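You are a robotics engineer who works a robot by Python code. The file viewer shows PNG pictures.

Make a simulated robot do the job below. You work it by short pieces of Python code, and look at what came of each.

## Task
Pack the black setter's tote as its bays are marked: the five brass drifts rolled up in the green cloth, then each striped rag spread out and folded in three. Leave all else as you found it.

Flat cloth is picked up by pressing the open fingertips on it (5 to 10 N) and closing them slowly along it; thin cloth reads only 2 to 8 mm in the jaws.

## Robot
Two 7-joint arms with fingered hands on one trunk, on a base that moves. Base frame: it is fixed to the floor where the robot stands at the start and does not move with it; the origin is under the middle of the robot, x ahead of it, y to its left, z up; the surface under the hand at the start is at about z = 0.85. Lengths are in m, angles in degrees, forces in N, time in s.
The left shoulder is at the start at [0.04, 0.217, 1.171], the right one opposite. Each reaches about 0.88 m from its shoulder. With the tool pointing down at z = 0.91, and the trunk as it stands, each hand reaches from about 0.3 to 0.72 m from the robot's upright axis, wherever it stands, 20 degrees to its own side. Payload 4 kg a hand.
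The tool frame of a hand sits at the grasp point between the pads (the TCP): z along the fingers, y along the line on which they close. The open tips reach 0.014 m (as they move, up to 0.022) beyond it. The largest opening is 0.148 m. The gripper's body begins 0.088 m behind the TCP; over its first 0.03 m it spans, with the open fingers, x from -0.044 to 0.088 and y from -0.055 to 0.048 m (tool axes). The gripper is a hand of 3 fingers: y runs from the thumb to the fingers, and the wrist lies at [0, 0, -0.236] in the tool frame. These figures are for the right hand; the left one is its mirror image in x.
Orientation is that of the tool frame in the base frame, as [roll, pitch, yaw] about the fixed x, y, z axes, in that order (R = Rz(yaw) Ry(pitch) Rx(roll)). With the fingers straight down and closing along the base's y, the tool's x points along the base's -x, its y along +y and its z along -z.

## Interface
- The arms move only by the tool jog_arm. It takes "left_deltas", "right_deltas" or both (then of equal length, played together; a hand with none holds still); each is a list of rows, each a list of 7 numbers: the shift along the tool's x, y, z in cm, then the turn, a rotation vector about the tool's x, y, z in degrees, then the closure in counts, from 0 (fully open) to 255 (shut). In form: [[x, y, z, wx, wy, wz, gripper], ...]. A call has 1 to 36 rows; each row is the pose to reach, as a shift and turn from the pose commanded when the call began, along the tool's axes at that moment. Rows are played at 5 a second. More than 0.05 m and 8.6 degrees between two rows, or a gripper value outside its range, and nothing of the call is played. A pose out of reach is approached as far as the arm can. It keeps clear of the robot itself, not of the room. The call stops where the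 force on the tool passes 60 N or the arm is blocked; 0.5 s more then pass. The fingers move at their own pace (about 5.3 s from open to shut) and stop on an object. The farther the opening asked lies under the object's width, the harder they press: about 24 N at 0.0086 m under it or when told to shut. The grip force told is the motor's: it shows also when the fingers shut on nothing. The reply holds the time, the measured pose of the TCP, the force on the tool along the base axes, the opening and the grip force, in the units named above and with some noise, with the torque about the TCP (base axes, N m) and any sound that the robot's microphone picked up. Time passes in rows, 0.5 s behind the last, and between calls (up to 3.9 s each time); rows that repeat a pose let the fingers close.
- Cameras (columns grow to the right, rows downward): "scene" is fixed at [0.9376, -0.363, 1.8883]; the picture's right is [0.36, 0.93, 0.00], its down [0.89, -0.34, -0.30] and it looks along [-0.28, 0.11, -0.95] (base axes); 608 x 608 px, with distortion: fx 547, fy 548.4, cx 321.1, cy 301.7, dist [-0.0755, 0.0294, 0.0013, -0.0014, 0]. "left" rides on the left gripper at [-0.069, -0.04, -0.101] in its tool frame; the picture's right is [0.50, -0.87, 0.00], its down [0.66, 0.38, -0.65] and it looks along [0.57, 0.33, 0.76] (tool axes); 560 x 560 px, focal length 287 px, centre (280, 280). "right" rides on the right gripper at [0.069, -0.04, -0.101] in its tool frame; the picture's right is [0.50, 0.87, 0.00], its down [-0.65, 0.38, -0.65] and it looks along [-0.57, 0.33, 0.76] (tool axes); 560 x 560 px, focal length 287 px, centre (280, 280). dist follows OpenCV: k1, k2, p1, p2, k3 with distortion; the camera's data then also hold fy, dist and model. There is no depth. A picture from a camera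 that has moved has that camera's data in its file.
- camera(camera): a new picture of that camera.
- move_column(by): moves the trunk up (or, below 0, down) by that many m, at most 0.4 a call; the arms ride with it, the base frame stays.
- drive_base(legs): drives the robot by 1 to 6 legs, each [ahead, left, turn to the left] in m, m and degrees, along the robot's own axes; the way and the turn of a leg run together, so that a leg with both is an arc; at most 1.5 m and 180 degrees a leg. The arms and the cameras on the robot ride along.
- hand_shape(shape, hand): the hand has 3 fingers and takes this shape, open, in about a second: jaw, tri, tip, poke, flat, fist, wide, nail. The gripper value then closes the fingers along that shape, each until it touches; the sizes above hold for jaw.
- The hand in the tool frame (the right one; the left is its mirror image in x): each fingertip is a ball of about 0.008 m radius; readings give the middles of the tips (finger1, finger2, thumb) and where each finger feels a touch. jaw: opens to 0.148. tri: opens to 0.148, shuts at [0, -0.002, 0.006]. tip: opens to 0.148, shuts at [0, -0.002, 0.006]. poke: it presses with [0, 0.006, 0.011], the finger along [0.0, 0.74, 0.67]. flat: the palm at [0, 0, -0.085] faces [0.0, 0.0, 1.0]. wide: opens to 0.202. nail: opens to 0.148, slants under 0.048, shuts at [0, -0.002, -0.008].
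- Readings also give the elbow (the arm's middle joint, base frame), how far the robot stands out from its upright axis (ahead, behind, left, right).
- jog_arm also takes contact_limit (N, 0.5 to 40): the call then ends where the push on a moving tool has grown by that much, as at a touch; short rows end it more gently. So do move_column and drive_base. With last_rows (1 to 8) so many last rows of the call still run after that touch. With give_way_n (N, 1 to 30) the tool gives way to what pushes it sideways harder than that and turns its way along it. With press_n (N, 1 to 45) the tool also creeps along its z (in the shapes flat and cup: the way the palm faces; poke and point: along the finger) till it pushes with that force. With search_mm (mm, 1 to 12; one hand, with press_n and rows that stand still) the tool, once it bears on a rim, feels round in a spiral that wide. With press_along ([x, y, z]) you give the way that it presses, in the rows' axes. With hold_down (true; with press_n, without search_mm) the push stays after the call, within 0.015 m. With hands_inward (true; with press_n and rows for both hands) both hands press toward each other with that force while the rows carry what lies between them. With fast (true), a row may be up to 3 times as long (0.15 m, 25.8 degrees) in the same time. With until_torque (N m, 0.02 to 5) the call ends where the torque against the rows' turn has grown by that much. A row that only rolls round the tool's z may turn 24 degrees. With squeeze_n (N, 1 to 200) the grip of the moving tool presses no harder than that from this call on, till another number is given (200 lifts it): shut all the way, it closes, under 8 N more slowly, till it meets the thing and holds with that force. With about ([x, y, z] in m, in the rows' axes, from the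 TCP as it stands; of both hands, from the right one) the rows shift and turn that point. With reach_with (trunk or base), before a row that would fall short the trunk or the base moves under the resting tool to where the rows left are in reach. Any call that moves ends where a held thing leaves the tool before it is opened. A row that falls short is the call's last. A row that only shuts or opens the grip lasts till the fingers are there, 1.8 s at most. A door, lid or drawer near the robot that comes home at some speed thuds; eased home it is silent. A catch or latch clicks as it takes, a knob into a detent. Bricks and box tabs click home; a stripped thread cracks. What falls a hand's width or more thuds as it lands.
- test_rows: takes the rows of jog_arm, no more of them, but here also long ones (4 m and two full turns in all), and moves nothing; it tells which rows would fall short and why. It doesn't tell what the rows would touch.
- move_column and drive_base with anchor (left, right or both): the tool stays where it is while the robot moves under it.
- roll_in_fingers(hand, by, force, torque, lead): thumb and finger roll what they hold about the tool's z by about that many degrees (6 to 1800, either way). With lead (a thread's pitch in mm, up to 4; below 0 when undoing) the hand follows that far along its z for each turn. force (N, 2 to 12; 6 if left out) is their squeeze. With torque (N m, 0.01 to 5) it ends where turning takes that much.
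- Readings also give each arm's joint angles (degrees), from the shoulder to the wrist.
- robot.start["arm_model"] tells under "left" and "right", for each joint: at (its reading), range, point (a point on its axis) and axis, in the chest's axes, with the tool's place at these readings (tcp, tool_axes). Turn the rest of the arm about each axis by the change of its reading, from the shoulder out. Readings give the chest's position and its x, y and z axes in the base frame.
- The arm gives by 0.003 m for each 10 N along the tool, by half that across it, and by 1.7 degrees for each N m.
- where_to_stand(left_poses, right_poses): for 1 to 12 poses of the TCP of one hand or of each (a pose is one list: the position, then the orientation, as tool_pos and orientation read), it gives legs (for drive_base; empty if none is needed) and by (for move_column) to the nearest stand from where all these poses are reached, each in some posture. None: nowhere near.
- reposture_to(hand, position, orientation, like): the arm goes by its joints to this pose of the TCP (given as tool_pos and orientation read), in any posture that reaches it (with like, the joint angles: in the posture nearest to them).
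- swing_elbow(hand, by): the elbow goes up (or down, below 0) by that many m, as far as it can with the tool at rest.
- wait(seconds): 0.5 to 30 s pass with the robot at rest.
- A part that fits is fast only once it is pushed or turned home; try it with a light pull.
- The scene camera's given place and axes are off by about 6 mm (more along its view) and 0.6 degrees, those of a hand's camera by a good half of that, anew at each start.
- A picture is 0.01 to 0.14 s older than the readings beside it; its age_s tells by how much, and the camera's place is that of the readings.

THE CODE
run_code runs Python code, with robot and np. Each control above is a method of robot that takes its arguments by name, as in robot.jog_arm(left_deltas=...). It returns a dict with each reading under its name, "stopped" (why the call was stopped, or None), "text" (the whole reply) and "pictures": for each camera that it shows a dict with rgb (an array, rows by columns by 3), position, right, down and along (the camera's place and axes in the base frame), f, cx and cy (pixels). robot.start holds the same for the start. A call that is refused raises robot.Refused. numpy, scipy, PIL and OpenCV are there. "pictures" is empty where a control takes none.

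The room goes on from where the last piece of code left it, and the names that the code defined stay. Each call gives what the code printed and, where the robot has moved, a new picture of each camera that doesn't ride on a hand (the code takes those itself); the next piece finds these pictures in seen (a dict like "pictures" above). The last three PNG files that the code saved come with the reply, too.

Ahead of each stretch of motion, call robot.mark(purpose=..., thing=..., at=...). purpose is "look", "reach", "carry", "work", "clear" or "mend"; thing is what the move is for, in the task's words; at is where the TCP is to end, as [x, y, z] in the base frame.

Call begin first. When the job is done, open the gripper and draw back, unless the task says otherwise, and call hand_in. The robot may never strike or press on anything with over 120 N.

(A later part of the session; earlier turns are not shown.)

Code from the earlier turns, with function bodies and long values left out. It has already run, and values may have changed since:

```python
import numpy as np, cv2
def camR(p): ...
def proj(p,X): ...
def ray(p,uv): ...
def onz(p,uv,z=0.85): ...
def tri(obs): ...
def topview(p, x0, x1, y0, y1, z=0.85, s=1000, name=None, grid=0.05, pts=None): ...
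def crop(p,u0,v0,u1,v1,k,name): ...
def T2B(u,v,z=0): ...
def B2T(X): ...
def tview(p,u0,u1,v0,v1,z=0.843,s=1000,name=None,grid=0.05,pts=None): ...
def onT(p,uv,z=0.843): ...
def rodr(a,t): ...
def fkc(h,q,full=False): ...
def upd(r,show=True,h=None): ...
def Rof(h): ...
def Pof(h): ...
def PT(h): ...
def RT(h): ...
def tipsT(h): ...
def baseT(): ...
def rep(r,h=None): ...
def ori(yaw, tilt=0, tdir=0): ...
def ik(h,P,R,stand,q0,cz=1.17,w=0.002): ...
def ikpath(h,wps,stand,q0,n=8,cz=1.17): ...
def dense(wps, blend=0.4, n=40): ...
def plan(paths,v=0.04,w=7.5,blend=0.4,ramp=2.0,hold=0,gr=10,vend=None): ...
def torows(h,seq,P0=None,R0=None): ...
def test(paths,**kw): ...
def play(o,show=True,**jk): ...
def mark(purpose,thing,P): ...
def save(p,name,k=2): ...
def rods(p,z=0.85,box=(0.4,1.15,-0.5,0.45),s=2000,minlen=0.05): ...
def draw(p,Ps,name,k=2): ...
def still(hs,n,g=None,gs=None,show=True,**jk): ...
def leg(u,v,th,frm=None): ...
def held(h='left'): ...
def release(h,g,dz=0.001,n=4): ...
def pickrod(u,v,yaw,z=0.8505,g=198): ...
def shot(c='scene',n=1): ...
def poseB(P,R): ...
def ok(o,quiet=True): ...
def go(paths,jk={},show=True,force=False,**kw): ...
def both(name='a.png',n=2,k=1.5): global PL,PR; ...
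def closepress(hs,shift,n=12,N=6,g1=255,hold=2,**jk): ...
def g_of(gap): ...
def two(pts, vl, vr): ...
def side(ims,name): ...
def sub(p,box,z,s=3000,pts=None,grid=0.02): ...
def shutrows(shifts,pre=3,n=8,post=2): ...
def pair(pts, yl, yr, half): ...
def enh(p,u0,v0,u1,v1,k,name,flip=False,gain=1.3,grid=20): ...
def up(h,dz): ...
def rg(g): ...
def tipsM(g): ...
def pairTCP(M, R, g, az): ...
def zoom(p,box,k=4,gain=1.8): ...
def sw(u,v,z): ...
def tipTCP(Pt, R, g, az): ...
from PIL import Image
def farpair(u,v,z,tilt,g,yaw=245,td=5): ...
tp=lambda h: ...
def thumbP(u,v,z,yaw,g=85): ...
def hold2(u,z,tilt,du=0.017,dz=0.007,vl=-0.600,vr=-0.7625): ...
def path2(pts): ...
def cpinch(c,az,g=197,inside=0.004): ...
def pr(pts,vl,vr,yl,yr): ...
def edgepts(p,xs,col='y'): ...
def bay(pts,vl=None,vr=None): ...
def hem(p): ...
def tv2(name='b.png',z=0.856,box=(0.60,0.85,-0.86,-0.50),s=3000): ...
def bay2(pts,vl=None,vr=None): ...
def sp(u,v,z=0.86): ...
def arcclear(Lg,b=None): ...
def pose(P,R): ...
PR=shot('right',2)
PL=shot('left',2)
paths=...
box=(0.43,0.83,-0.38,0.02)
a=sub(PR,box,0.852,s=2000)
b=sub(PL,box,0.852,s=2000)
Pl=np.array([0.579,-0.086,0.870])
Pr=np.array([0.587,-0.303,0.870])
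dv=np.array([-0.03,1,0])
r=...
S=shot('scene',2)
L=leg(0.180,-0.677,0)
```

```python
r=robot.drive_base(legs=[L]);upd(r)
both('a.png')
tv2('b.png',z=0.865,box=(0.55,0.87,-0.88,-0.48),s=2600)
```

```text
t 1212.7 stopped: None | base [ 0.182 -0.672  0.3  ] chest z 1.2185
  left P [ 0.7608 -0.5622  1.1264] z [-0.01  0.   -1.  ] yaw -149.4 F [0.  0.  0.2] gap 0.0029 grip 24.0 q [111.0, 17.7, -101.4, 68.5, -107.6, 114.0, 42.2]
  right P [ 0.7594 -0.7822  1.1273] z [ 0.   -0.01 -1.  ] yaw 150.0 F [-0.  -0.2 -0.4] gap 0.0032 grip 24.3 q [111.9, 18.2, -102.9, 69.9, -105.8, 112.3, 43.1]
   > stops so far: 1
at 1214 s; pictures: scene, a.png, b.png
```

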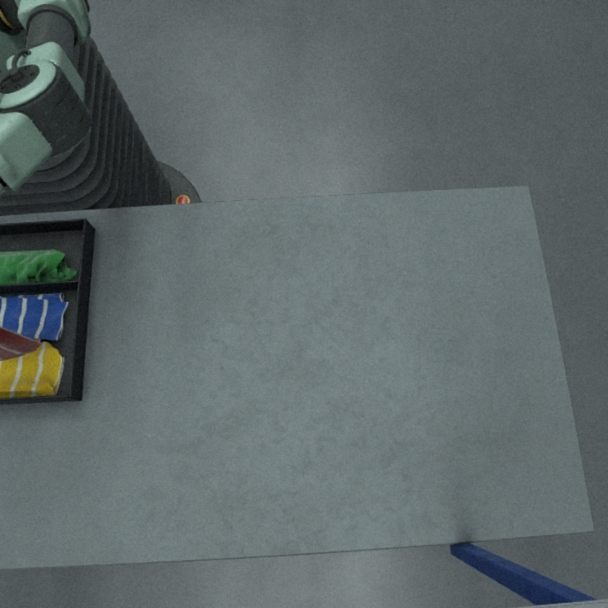

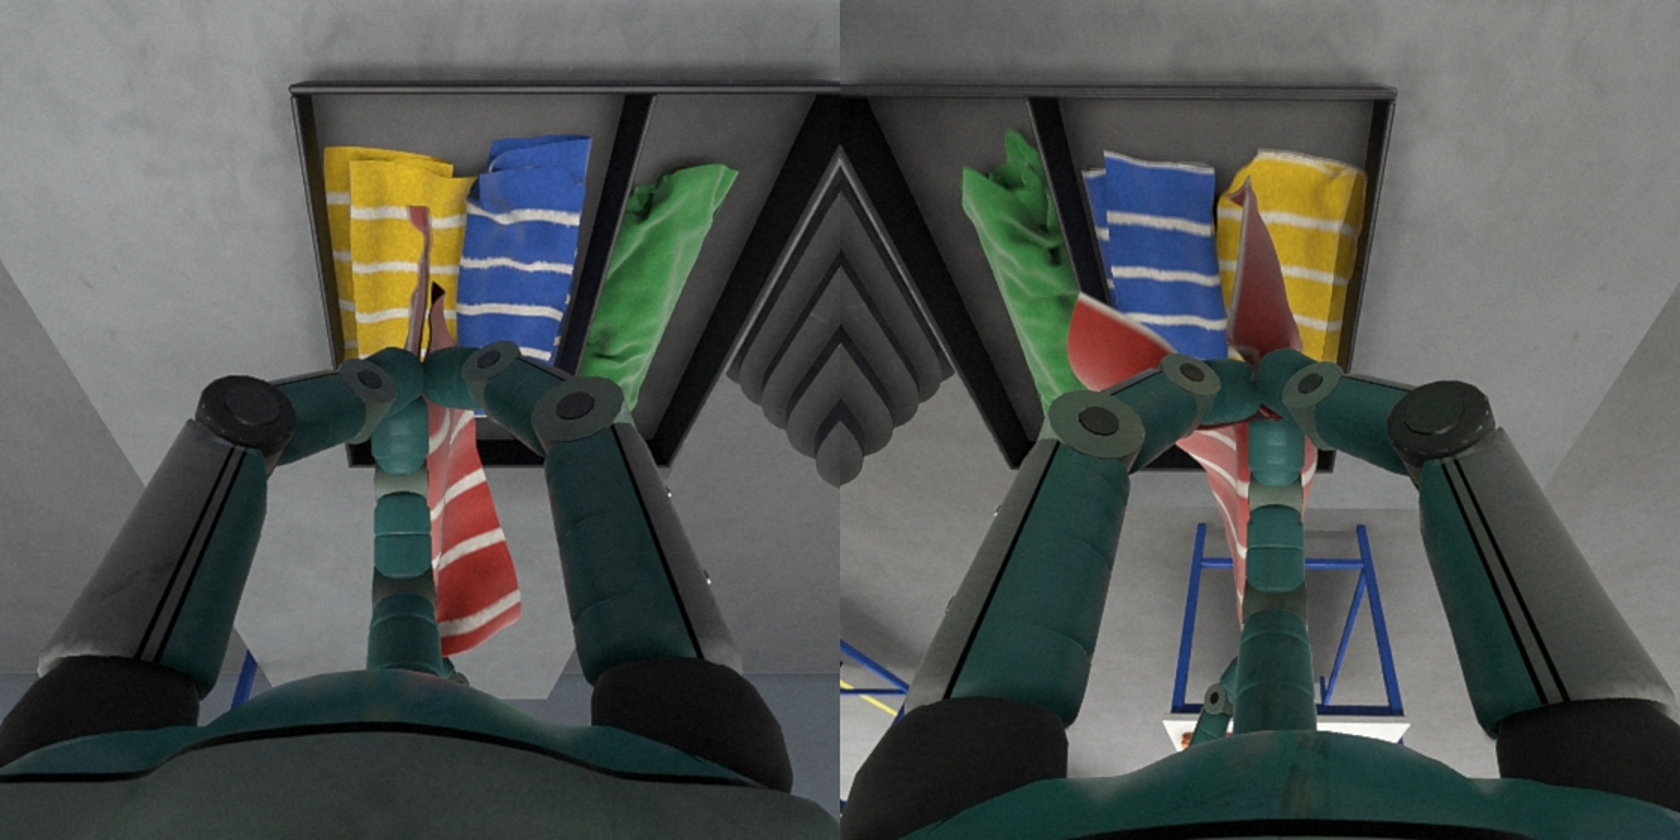

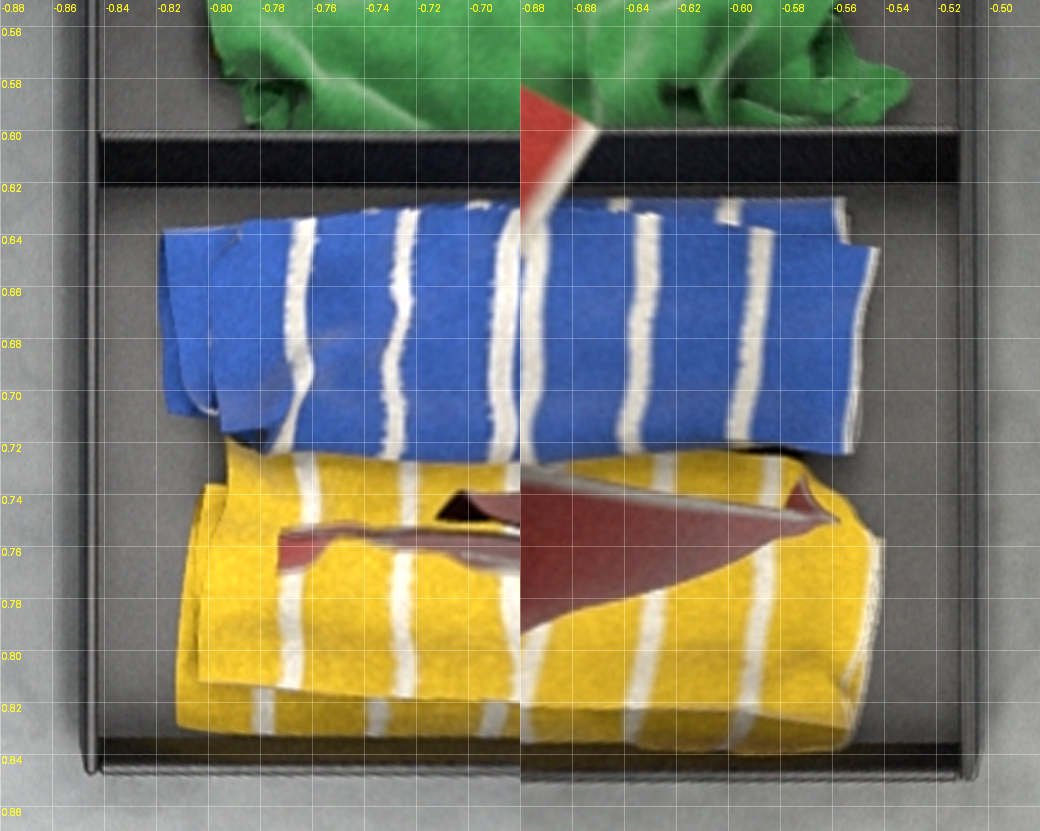

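```python
VL,VR=-0.570,-0.7895
mark('work','red rag (fold in three in the RAGS bay)',(0.625,VL,1.012))
r=go(bay([(0.783,1.095,0),(0.780,1.070,0),(0.735,1.050,0),(0.675,1.035,0),(0.622,1.012,0)]),v=0.014,blend=0.3,hold=1)
both('a.png')
tv2('b.png',z=0.868,box=(0.55,0.87,-0.88,-0.48),s=2600)
```

```text
t 1217.9 stopped: None | base [ 0.182 -0.672  0.3  ] chest z 1.2185
  left P [ 0.6224 -0.5722  1.0118] z [ 0.  0. -1.] yaw -149.9 F [ 0.3 -0.2  0.3] gap 0.0029 grip 24.3 q [99.4, 29.6, -96.6, 112.1, -115.8, 102.9, 79.6]
  right P [ 0.6218 -0.7917  1.0117] z [ 0.  0. -1.] yaw 149.9 F [ 0.6 -0.5  0.3] gap 0.0032 grip 23.8 q [100.8, 32.1, -98.6, 113.2, -114.1, 100.7, 79.1]
   > left joints allow a turn about the tool's z of: [250.0, -120.0]
   > right joints allow a turn about the tool's z of: [130.0, -250.0]
   > stops so far: 1
at 1218 s; pictures: scene, a.png, b.png
```

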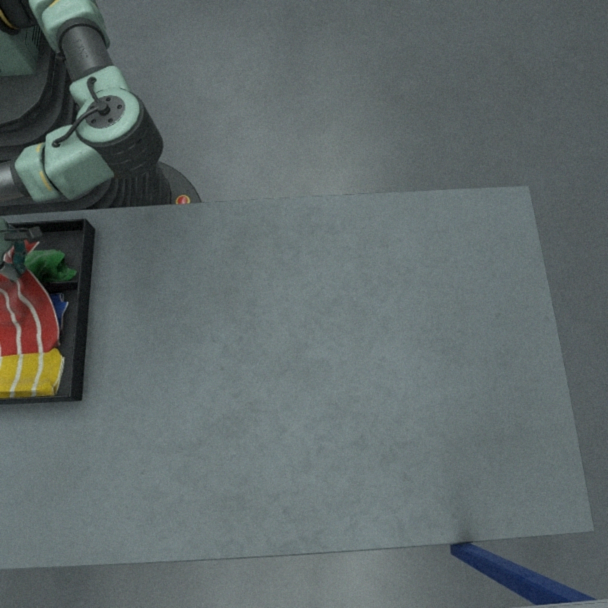

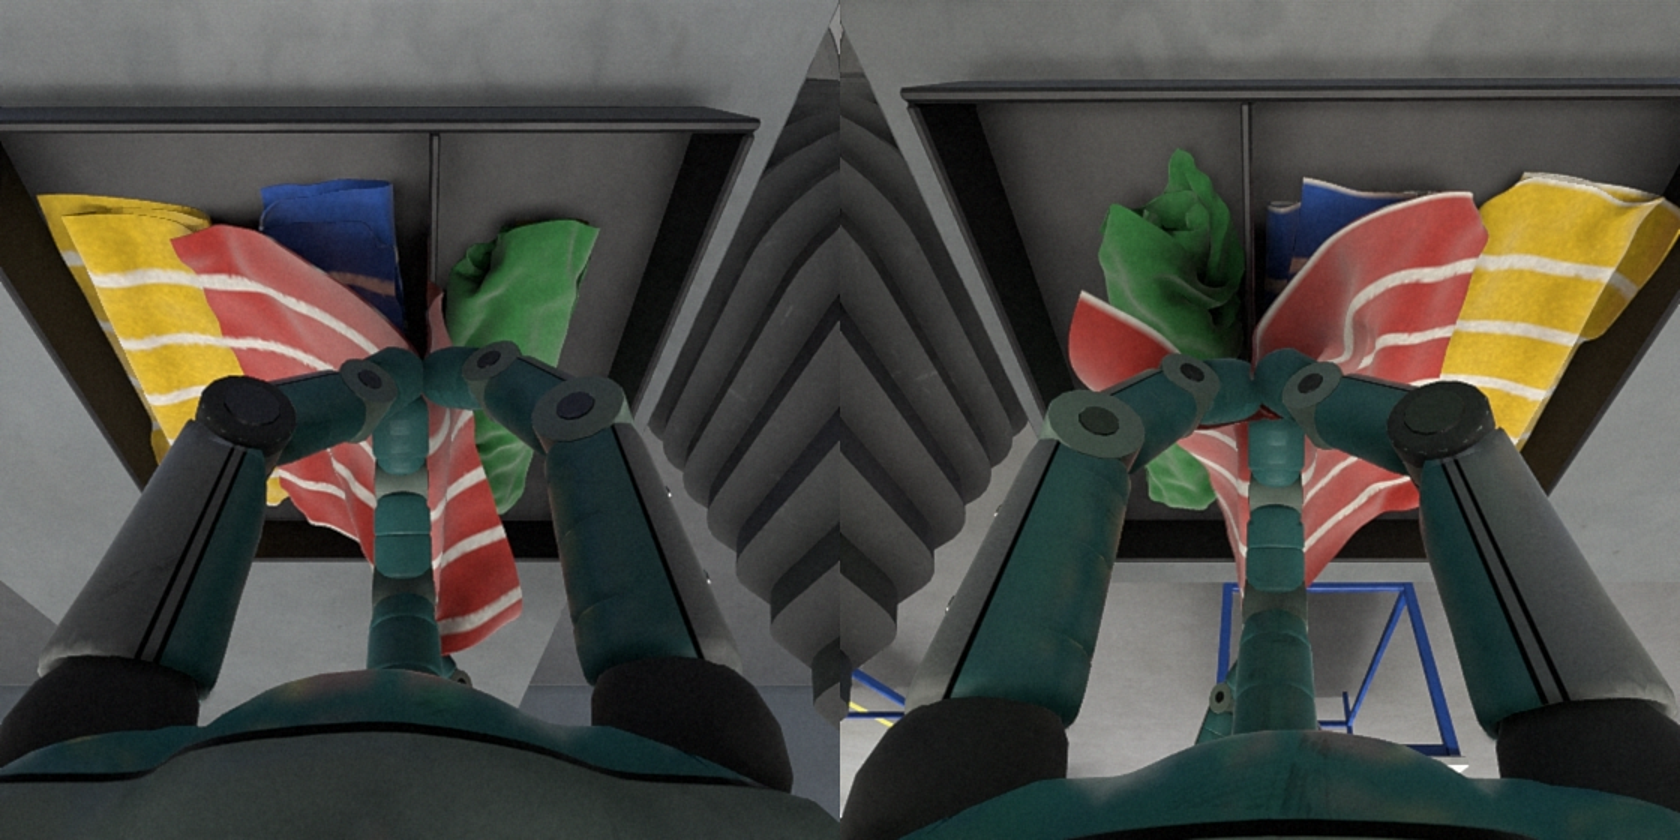

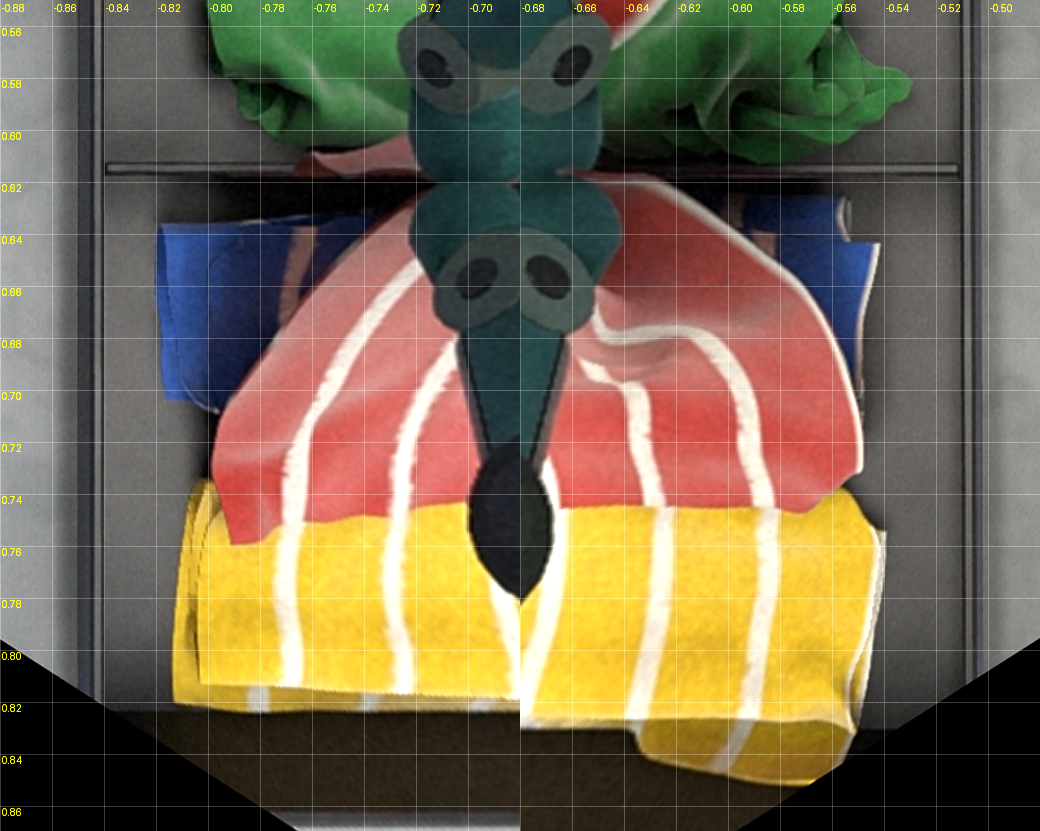

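```python
mark('work','red rag (fold in three in the RAGS bay)',(0.592,VL,0.962))
r=go(bay([(0.596,1.002,0),(0.588,0.986,0),(0.592,0.962,-3)]),v=0.012,blend=0.3,hold=1)
both('a.png')
tv2('b.png',z=0.870,box=(0.55,0.87,-0.88,-0.48),s=2600)
```

```text
t 1220.7 stopped: None | base [ 0.182 -0.672  0.3  ] chest z 1.2185
  left P [ 0.5906 -0.5699  0.9621] z [-0.05 -0.   -1.  ] yaw -150.3 F [0.6 0.4 0.7] gap 0.0029 grip 23.6 q [93.3, 30.6, -98.0, 116.4, -118.3, 100.1, 83.9]
  right P [ 0.592  -0.7898  0.962 ] z [-0.06 -0.   -1.  ] yaw 149.9 F [-0.2 -0.5 -0.1] gap 0.0032 grip 24.3 q [94.8, 32.1, -100.1, 116.8, -116.9, 98.3, 84.1]
   > left joints allow a turn about the tool's z of: [260.0, -120.0]
   > right joints allow a turn about the tool's z of: [120.0, -260.0]
   > stops so far: 1
at 1222 s; pictures: scene, a.png, b.png
```

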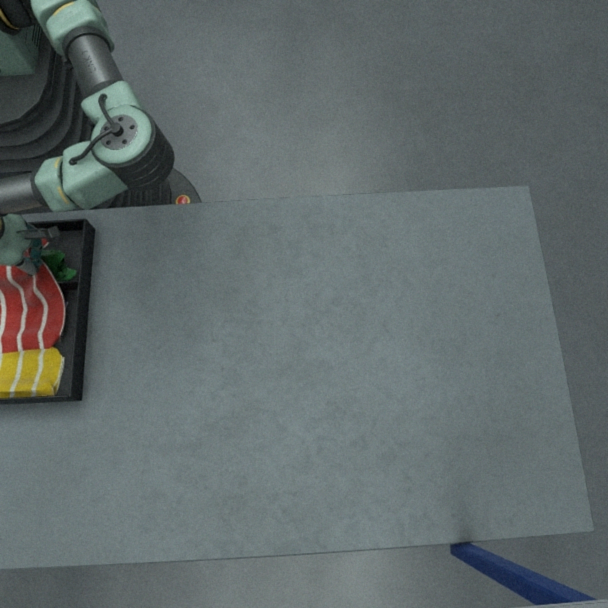

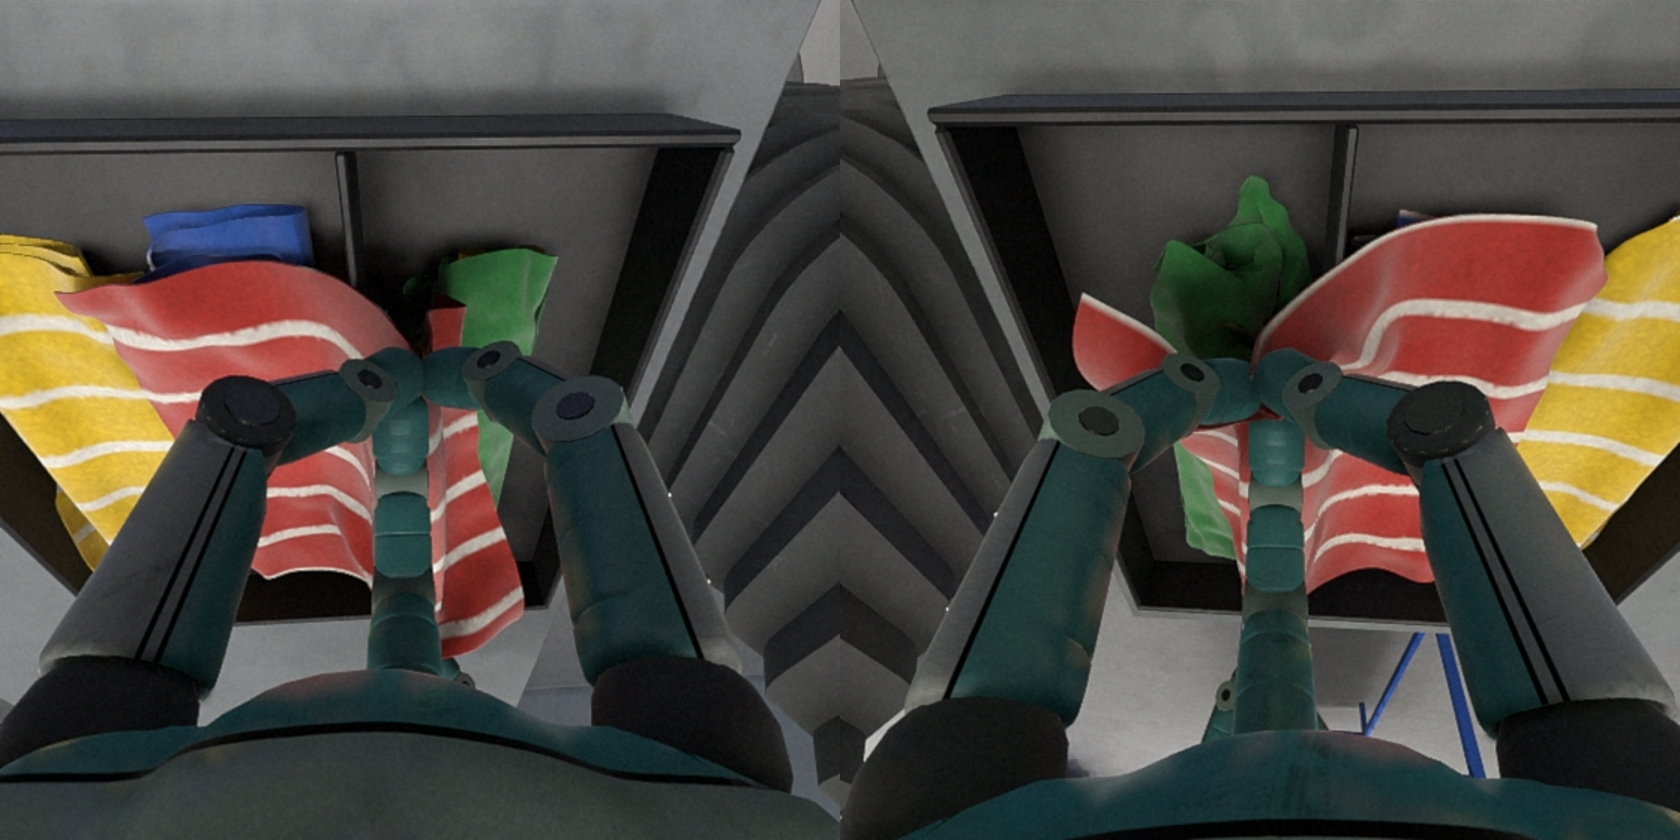

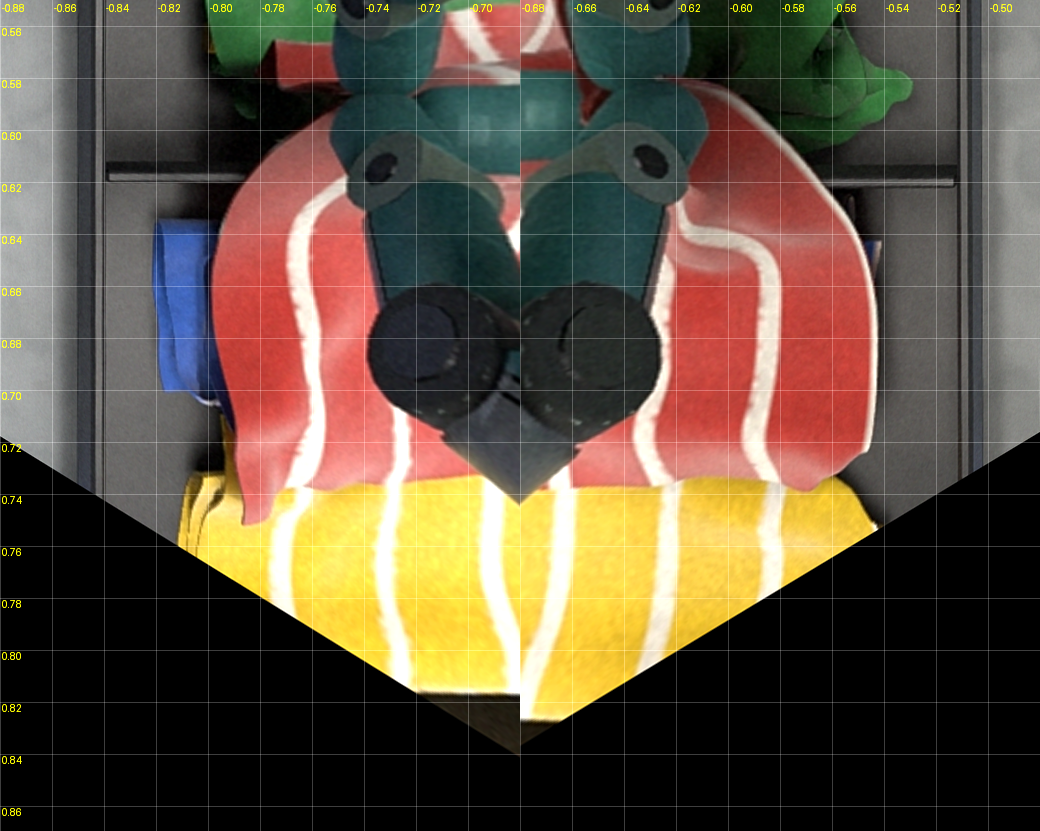

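```python
mark('work','red rag (fold in three in the RAGS bay)',(0.716,VL,0.906))
o=plan(bay([(0.622,0.960,-8),(0.658,0.947,-16),(0.692,0.926,-24),(0.715,0.907,-29)]),v=0.010,w=4,blend=0.4,hold=1);print(ok(o,False))
r=play(o)
both('a.png')
tv2('b.png',z=0.876,box=(0.55,0.87,-0.88,-0.48),s=2600)
S=shot('scene',2)
Image.fromarray(S['rgb'][200:420,0:150]).resize((750,1100),Image.BICUBIC).save('c.png')
```

```text
17 rows; every row is in reach
True
t 1226.1 stopped: None | base [ 0.182 -0.672  0.3  ] chest z 1.2185
  left P [ 0.7155 -0.5692  0.9066] z [-0.48  0.   -0.88] yaw -146.4 F [ 0.8 -0.7  0.8] gap 0.0029 grip 24.0 q [87.2, 6.0, -112.4, 40.9, -100.3, 120.5, 20.7]
  right P [ 0.7157 -0.789   0.9071] z [-0.48  0.   -0.88] yaw 146.7 F [0.4 0.8 0. ] gap 0.0032 grip 23.7 q [87.8, 7.6, -113.5, 42.5, -98.6, 119.3, 21.0]
   > left joints allow a turn about the tool's z of: [190.0, -150.0]
   > right joints allow a turn about the tool's z of: [150.0, -190.0]
   > stops so far: 1
at 1226 s; pictures: scene, a.png, b.png, c.png
```

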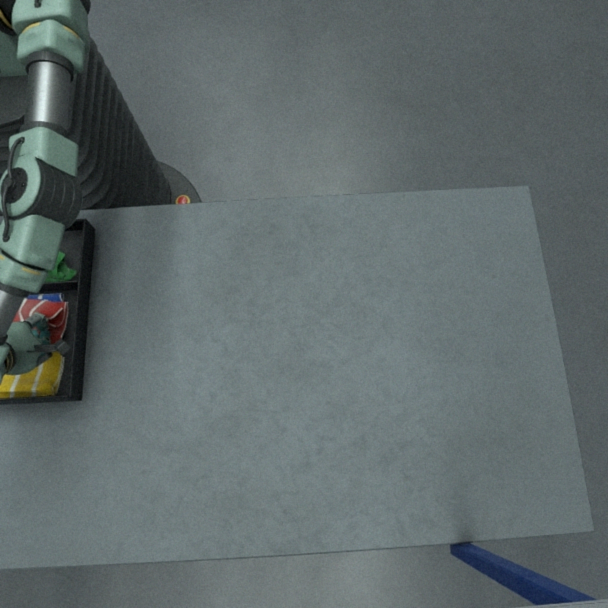

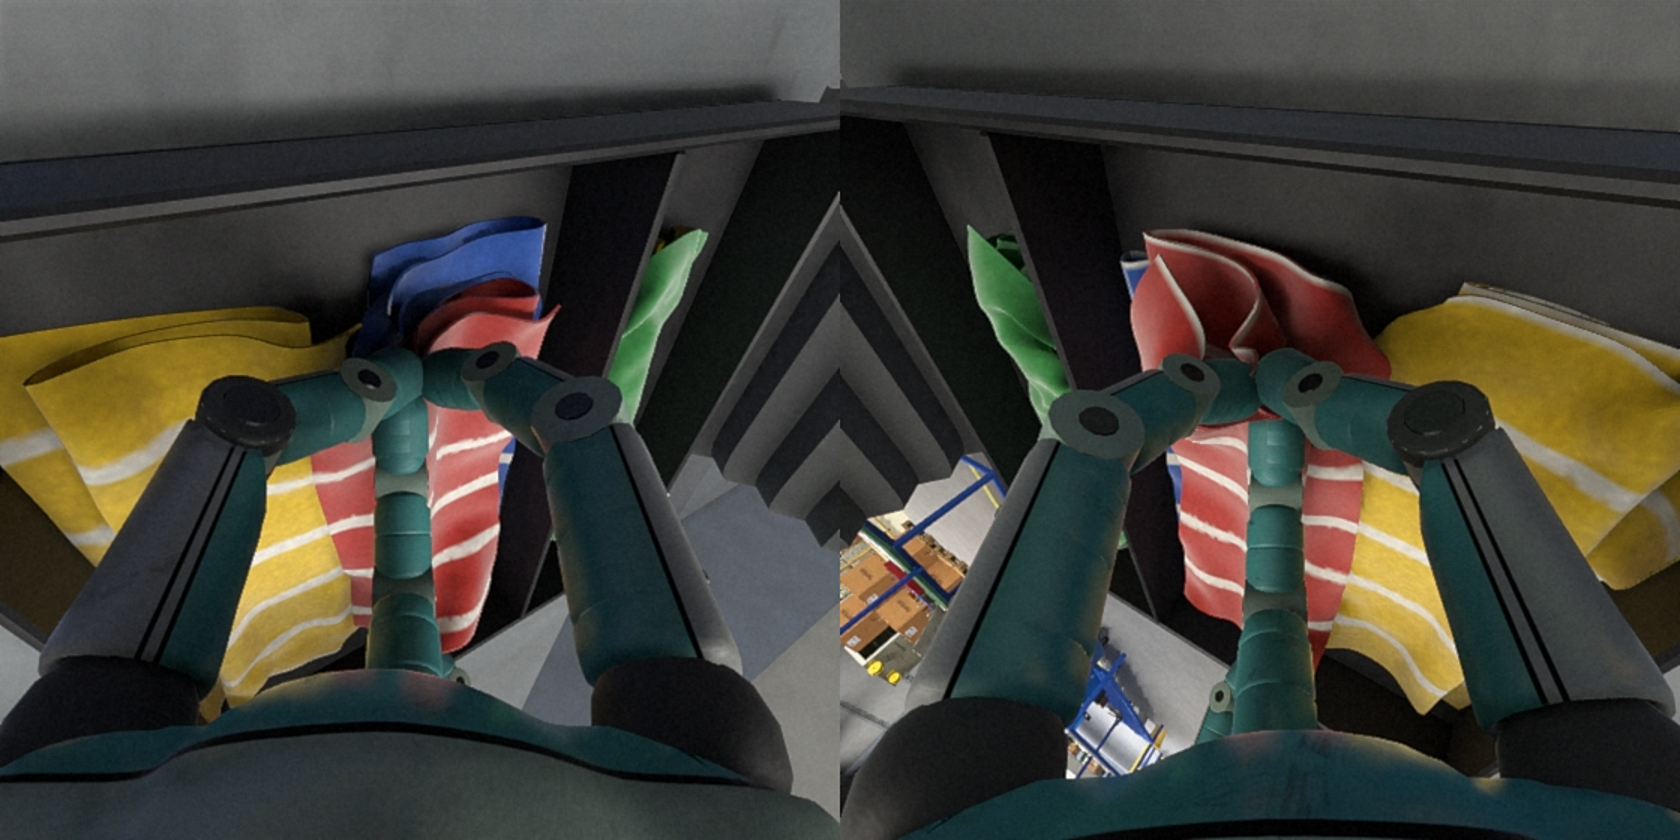

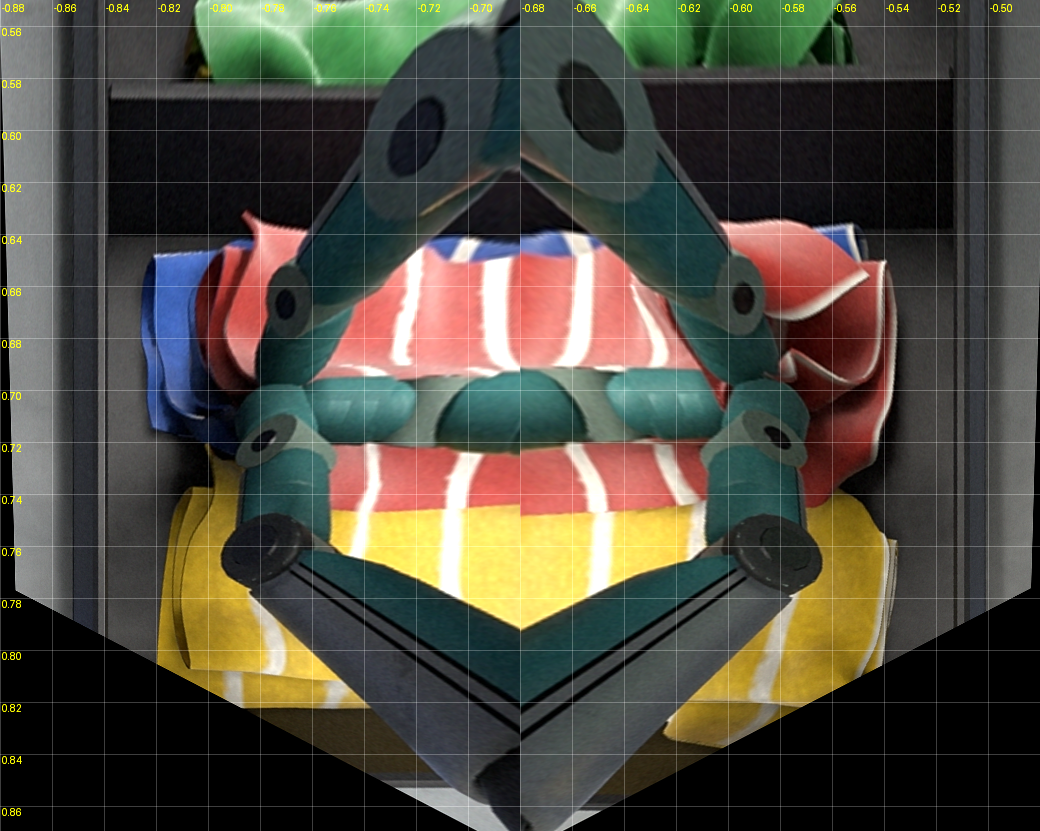

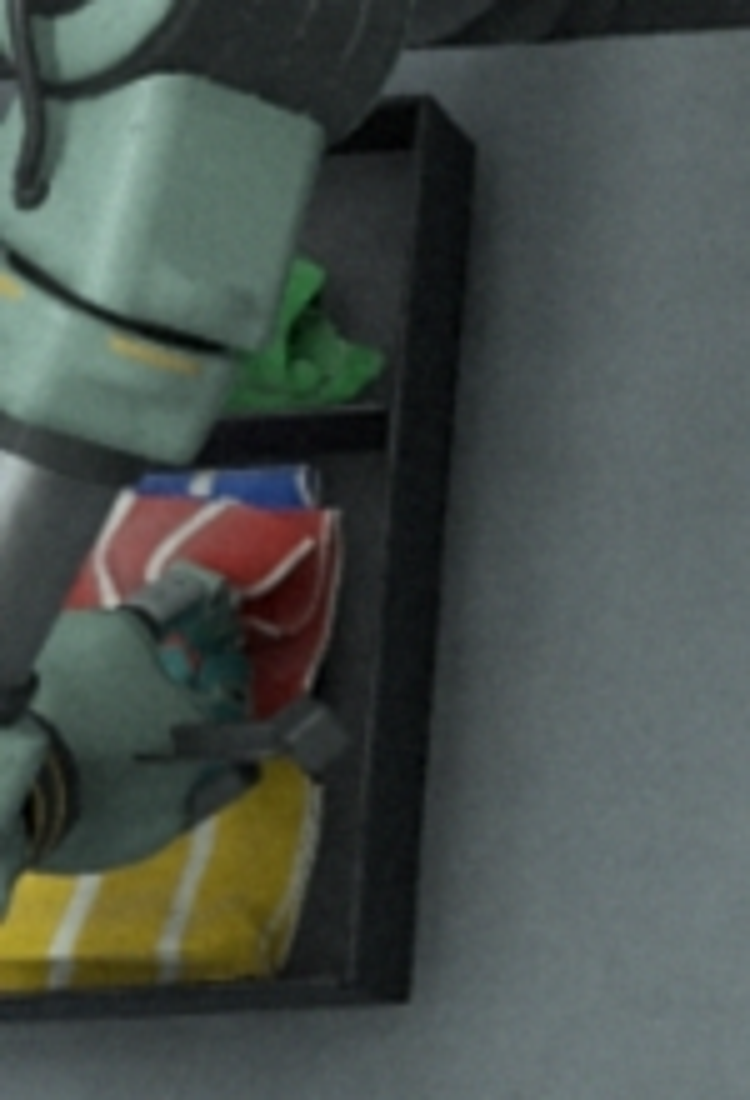

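```python
o=plan(bay([(0.734,0.901,-27)]),v=0.006,w=4,hold=1);print(ok(o,False))
r=play(o)
mark('clear','red rag',(0.73,VL,1.0))
paths=pr([(0.736,0.906,-25,206),(0.744,0.930,-18,202),(0.73,1.0,-2,198)],VL-0.001,VR+0.001,210,150)
r=go(paths,v=0.016,w=5,gr=7,blend=0.2,hold=1)
both('a.png')
tv2('b.png',z=0.878,box=(0.55,0.87,-0.88,-0.48),s=2600)
S=shot('scene',2)
Image.fromarray(S['rgb'][200:420,0:150]).resize((750,1100),Image.BICUBIC).save('c.png')
```

```text
7 rows; every row is in reach
True
t 1228.7 stopped: None | base [ 0.182 -0.672  0.3  ] chest z 1.2185
  left P [ 0.7337 -0.5695  0.9015] z [-0.46 -0.   -0.89] yaw -146.8 F [ 0.3 -0.1  0.9] gap 0.0029 grip 24.1 q [85.9, 1.8, -114.4, 30.4, -100.7, 122.1, 13.8]
  right P [ 0.7337 -0.7895  0.9011] z [-0.45 -0.01 -0.89] yaw 147.2 F [ 0.4  0.8 -0.3] gap 0.0032 grip 24.2 q [86.8, 4.3, -114.9, 34.8, -99.3, 119.6, 16.6]
   > left joints allow a turn about the tool's z of: [180.0, -160.0]
   > right joints allow a turn about the tool's z of: [160.0, -180.0]
   > stops so far: 1
t 1233.5 stopped: None | base [ 0.182 -0.672  0.3  ] chest z 1.2185
  left P [ 0.7299 -0.5707  0.9998] z [-0.03 -0.   -1.  ] yaw -150.0 F [-0.4  0.5  0.2] gap 0.0328 grip 0.0 q [99.4, 21.9, -102.3, 82.7, -109.7, 100.1, 58.1]
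  right P [ 0.7305 -0.7885  1.0002] z [-0.04  0.   -1.  ] yaw 150.1 F [ 0.4 -0.5 -0.2] gap 0.0329 grip 0.1 q [100.3, 23.2, -103.8, 83.0, -108.1, 99.1, 57.4]
   > left joints allow a turn about the tool's z of: [230.0, -120.0]
   > right joints allow a turn about the tool's z of: [120.0, -230.0]
   > stops so far: 1
at 1234 s; pictures: scene, a.png, b.png, c.png
```

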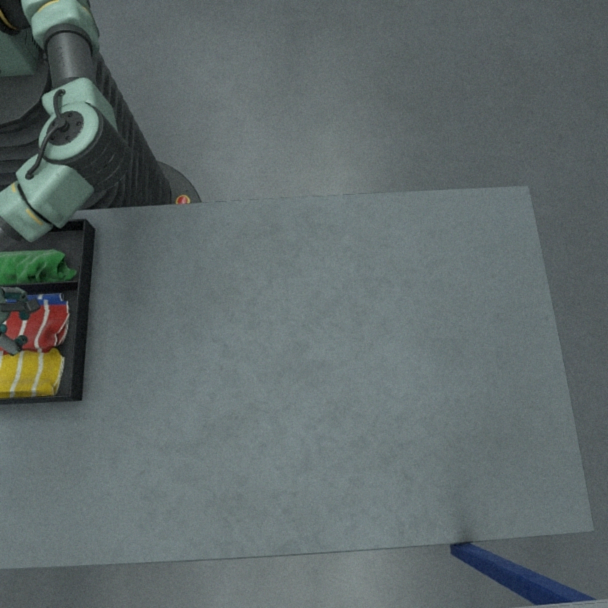

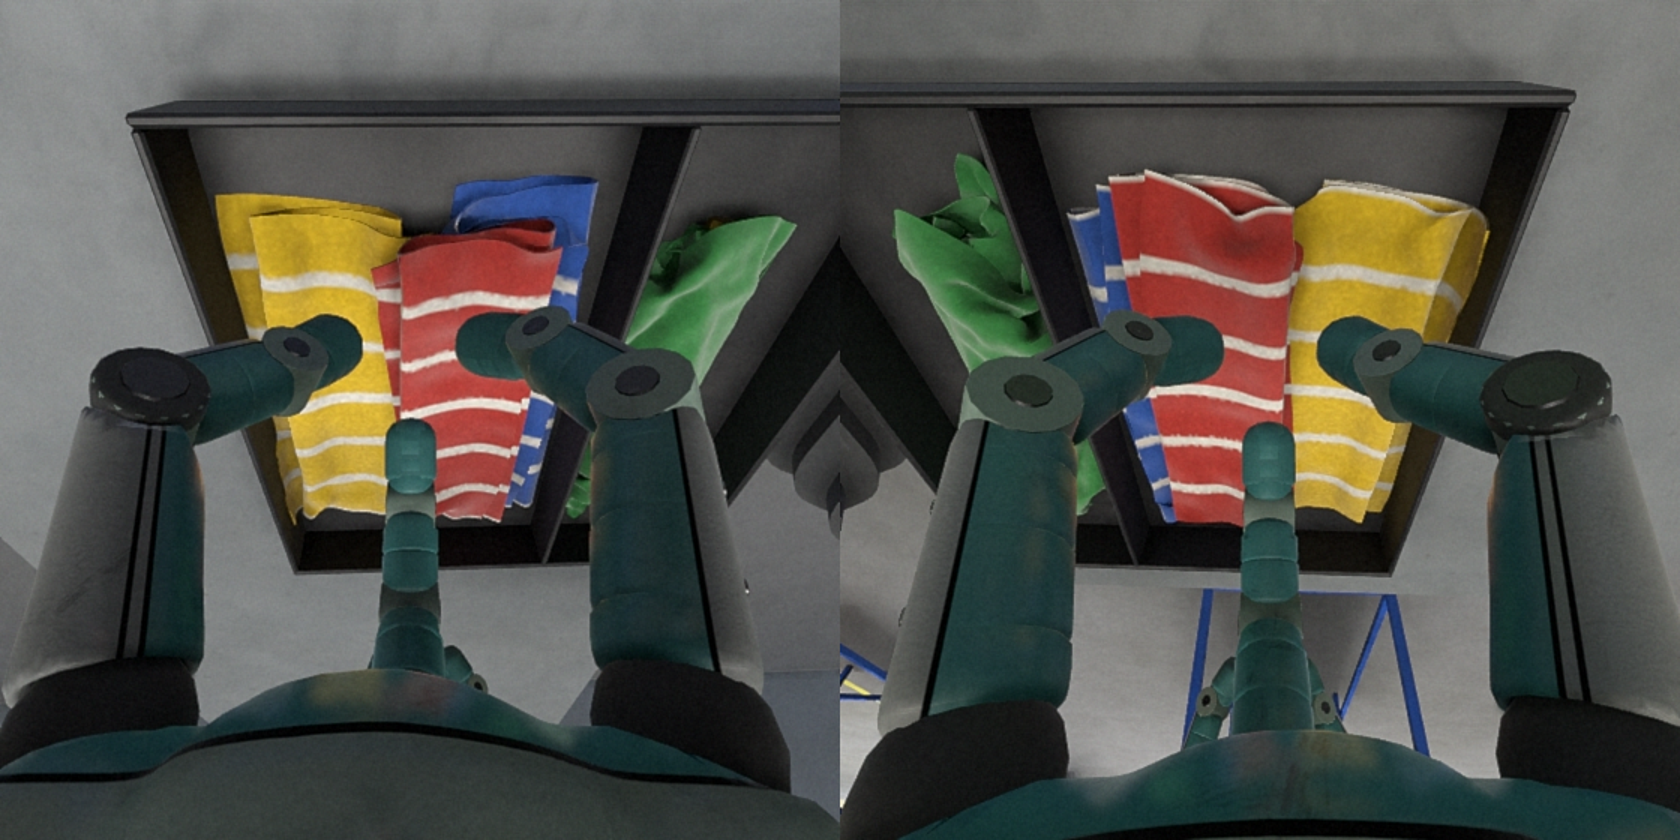

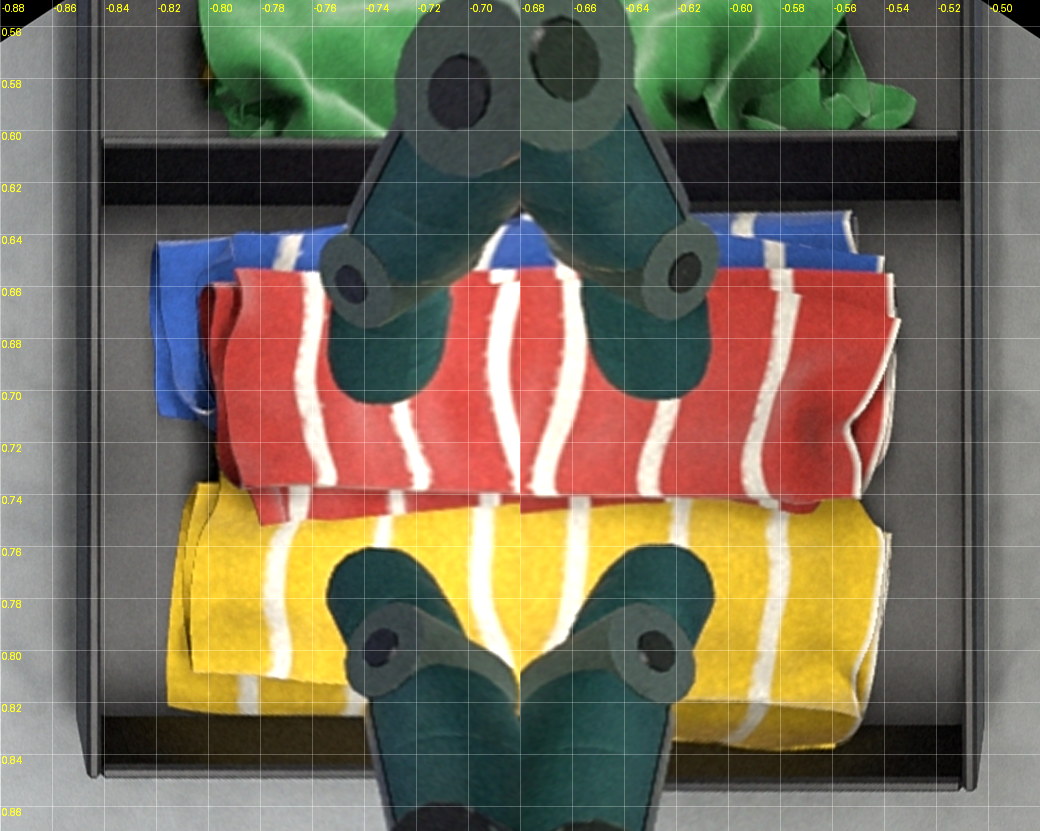

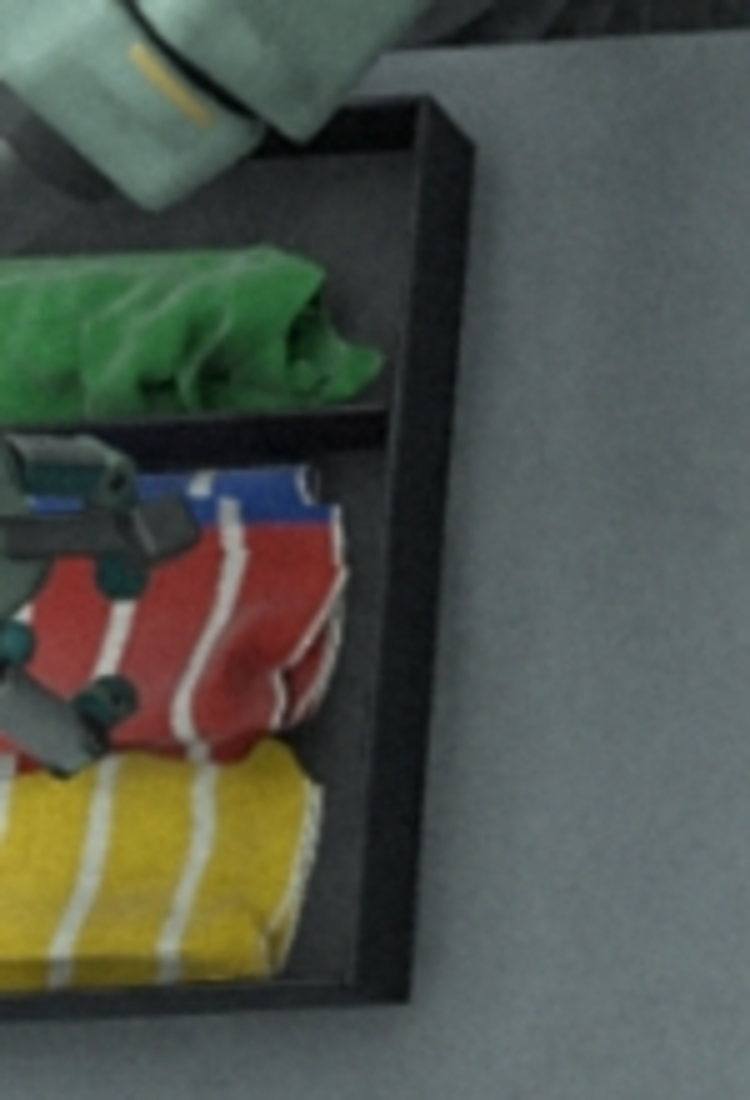

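```python
for s_,l_ in [((69,314),(204,113.3)),((55.4,345.6),(302,138.7)),((55.6,336),(264,143.5))]:
    X,e=tri([(S,s_),(PL,l_)]);print(B2T(X).round(4),e)
# same stripe on the ridge seen by both hand cameras: sweep z for best overlap
import cv2
for z in (0.875,0.882,0.889,0.896):
    a=sub(PR,(0.60,0.85,-0.86,-0.50),z,s=1500);b=sub(PL,(0.60,0.85,-0.86,-0.50),z,s=1500)
    globals()['im%d'%int(z*1000)]=np.concatenate([a,b],1)
Image.fromarray(np.concatenate([im875,im882,im889,im896],0)).save('b.png')
```

```text
[ 0.6763 -0.5325  0.8857] [array([ 0.1, -0.4]), array([1.1, 0.2])]
[ 0.7417 -0.5447  0.9018] [array([ 0.8, -0.5]), array([1.4, 2.2])]
[ 0.7171 -0.5534  0.8848] [array([ 1.3, -1.2]), array([3.3, 3.4])]
at 1234 s; pictures: b.png
```

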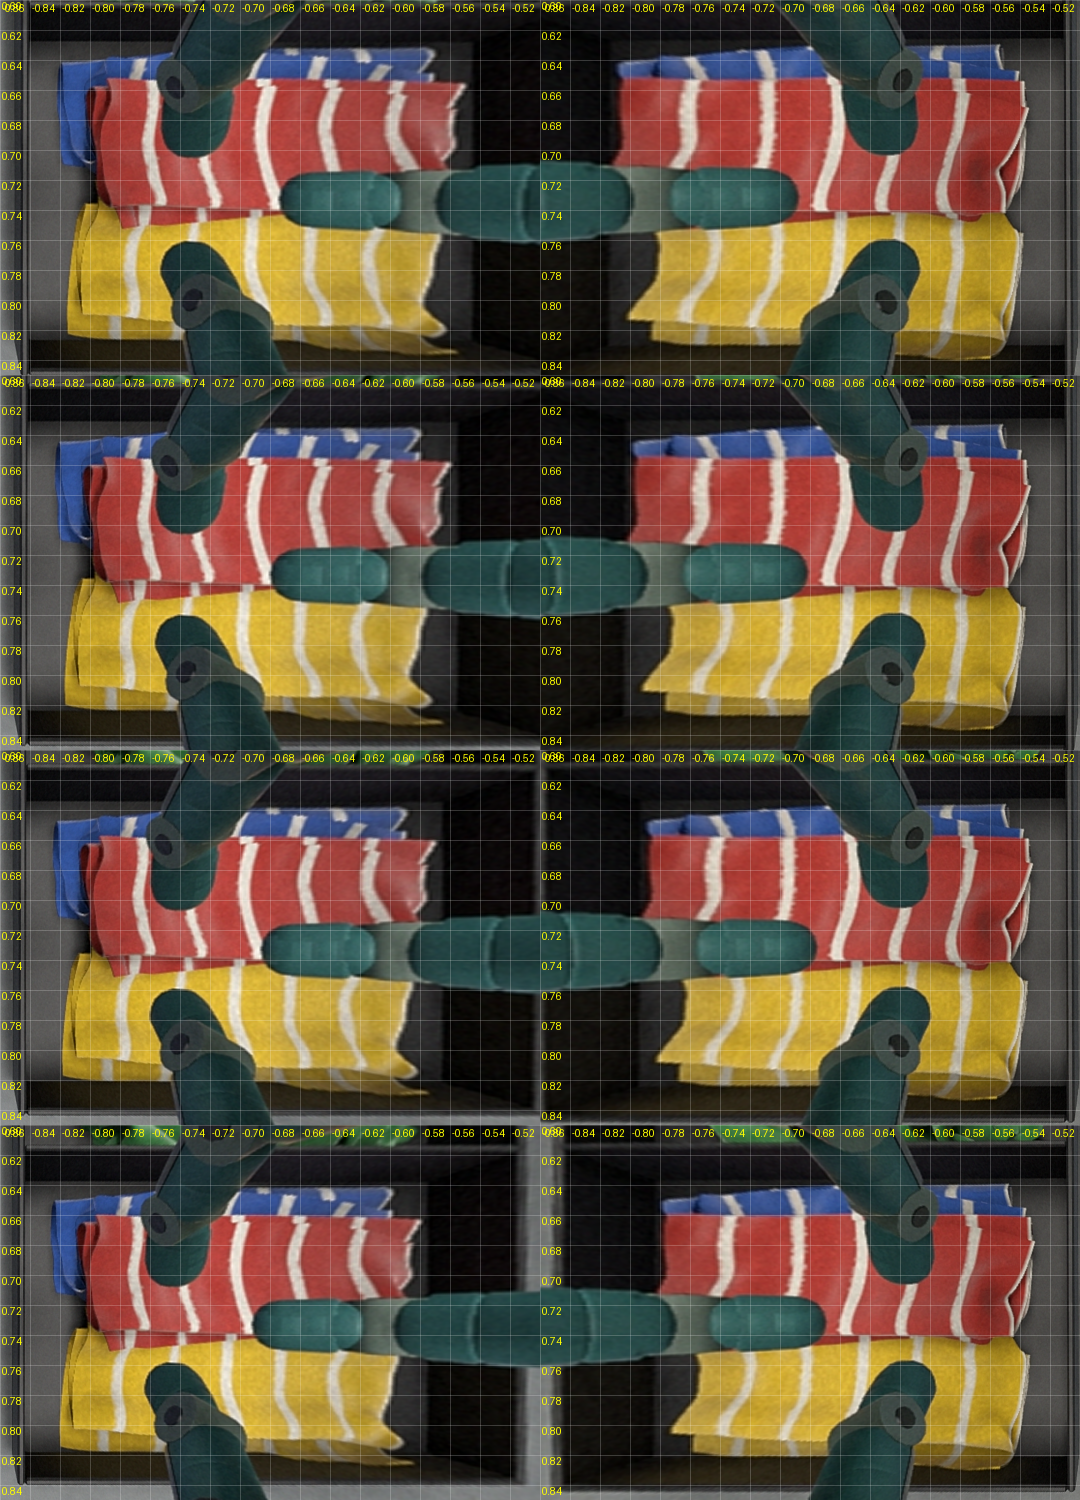

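```python
mark('clear','tote',(0.58,-0.50,1.11))
r=go({'left':[((0.69,-0.545,1.06),ori(210),130),((0.58,-0.50,1.11),ori(210),0)],
      'right':[((0.69,-0.812,1.06),ori(150),130),((0.58,-0.855,1.11),ori(150),0)]},v=0.02,gr=10,hold=3)
both('a.png',n=3)
box=(0.45,0.87,-0.88,-0.48)
a=sub(PR,box,0.872,s=1900);b=sub(PL,box,0.872,s=1900)
Image.fromarray(np.clip(np.concatenate([a,b],1)*1.2,0,255).astype(np.uint8)).save('b.png')
S=shot('scene',3)
Image.fromarray(S['rgb'][200:420,0:150]).resize((750,1100),Image.BICUBIC).save('c.png')
```

```text
t 1238.6 stopped: None | base [ 0.182 -0.672  0.3  ] chest z 1.2185
  left P [ 0.58   -0.5005  1.1102] z [-0.  0. -1.] yaw -150.0 F [ 0.6 -0.   0.2] gap 0.1472 grip 0.0 q [114.2, 41.8, -95.8, 119.6, -104.8, 110.1, 71.2]
  right P [ 0.5795 -0.855   1.109 ] z [-0.  0. -1.] yaw 150.1 F [ 0.3 -0.7 -0.5] gap 0.1469 grip 0.0 q [115.3, 43.1, -97.4, 120.3, -104.0, 108.6, 71.2]
   > left_mean force: [0.5, -0.04, 0.33]
   > right_mean force: [0.18, -0.81, -0.38]
   > left joints allow a turn about the tool's z of: [240.0, -130.0]
   > right joints allow a turn about the tool's z of: [130.0, -240.0]
   > stops so far: 1
at 1239 s; pictures: scene, a.png, b.png, c.png
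```

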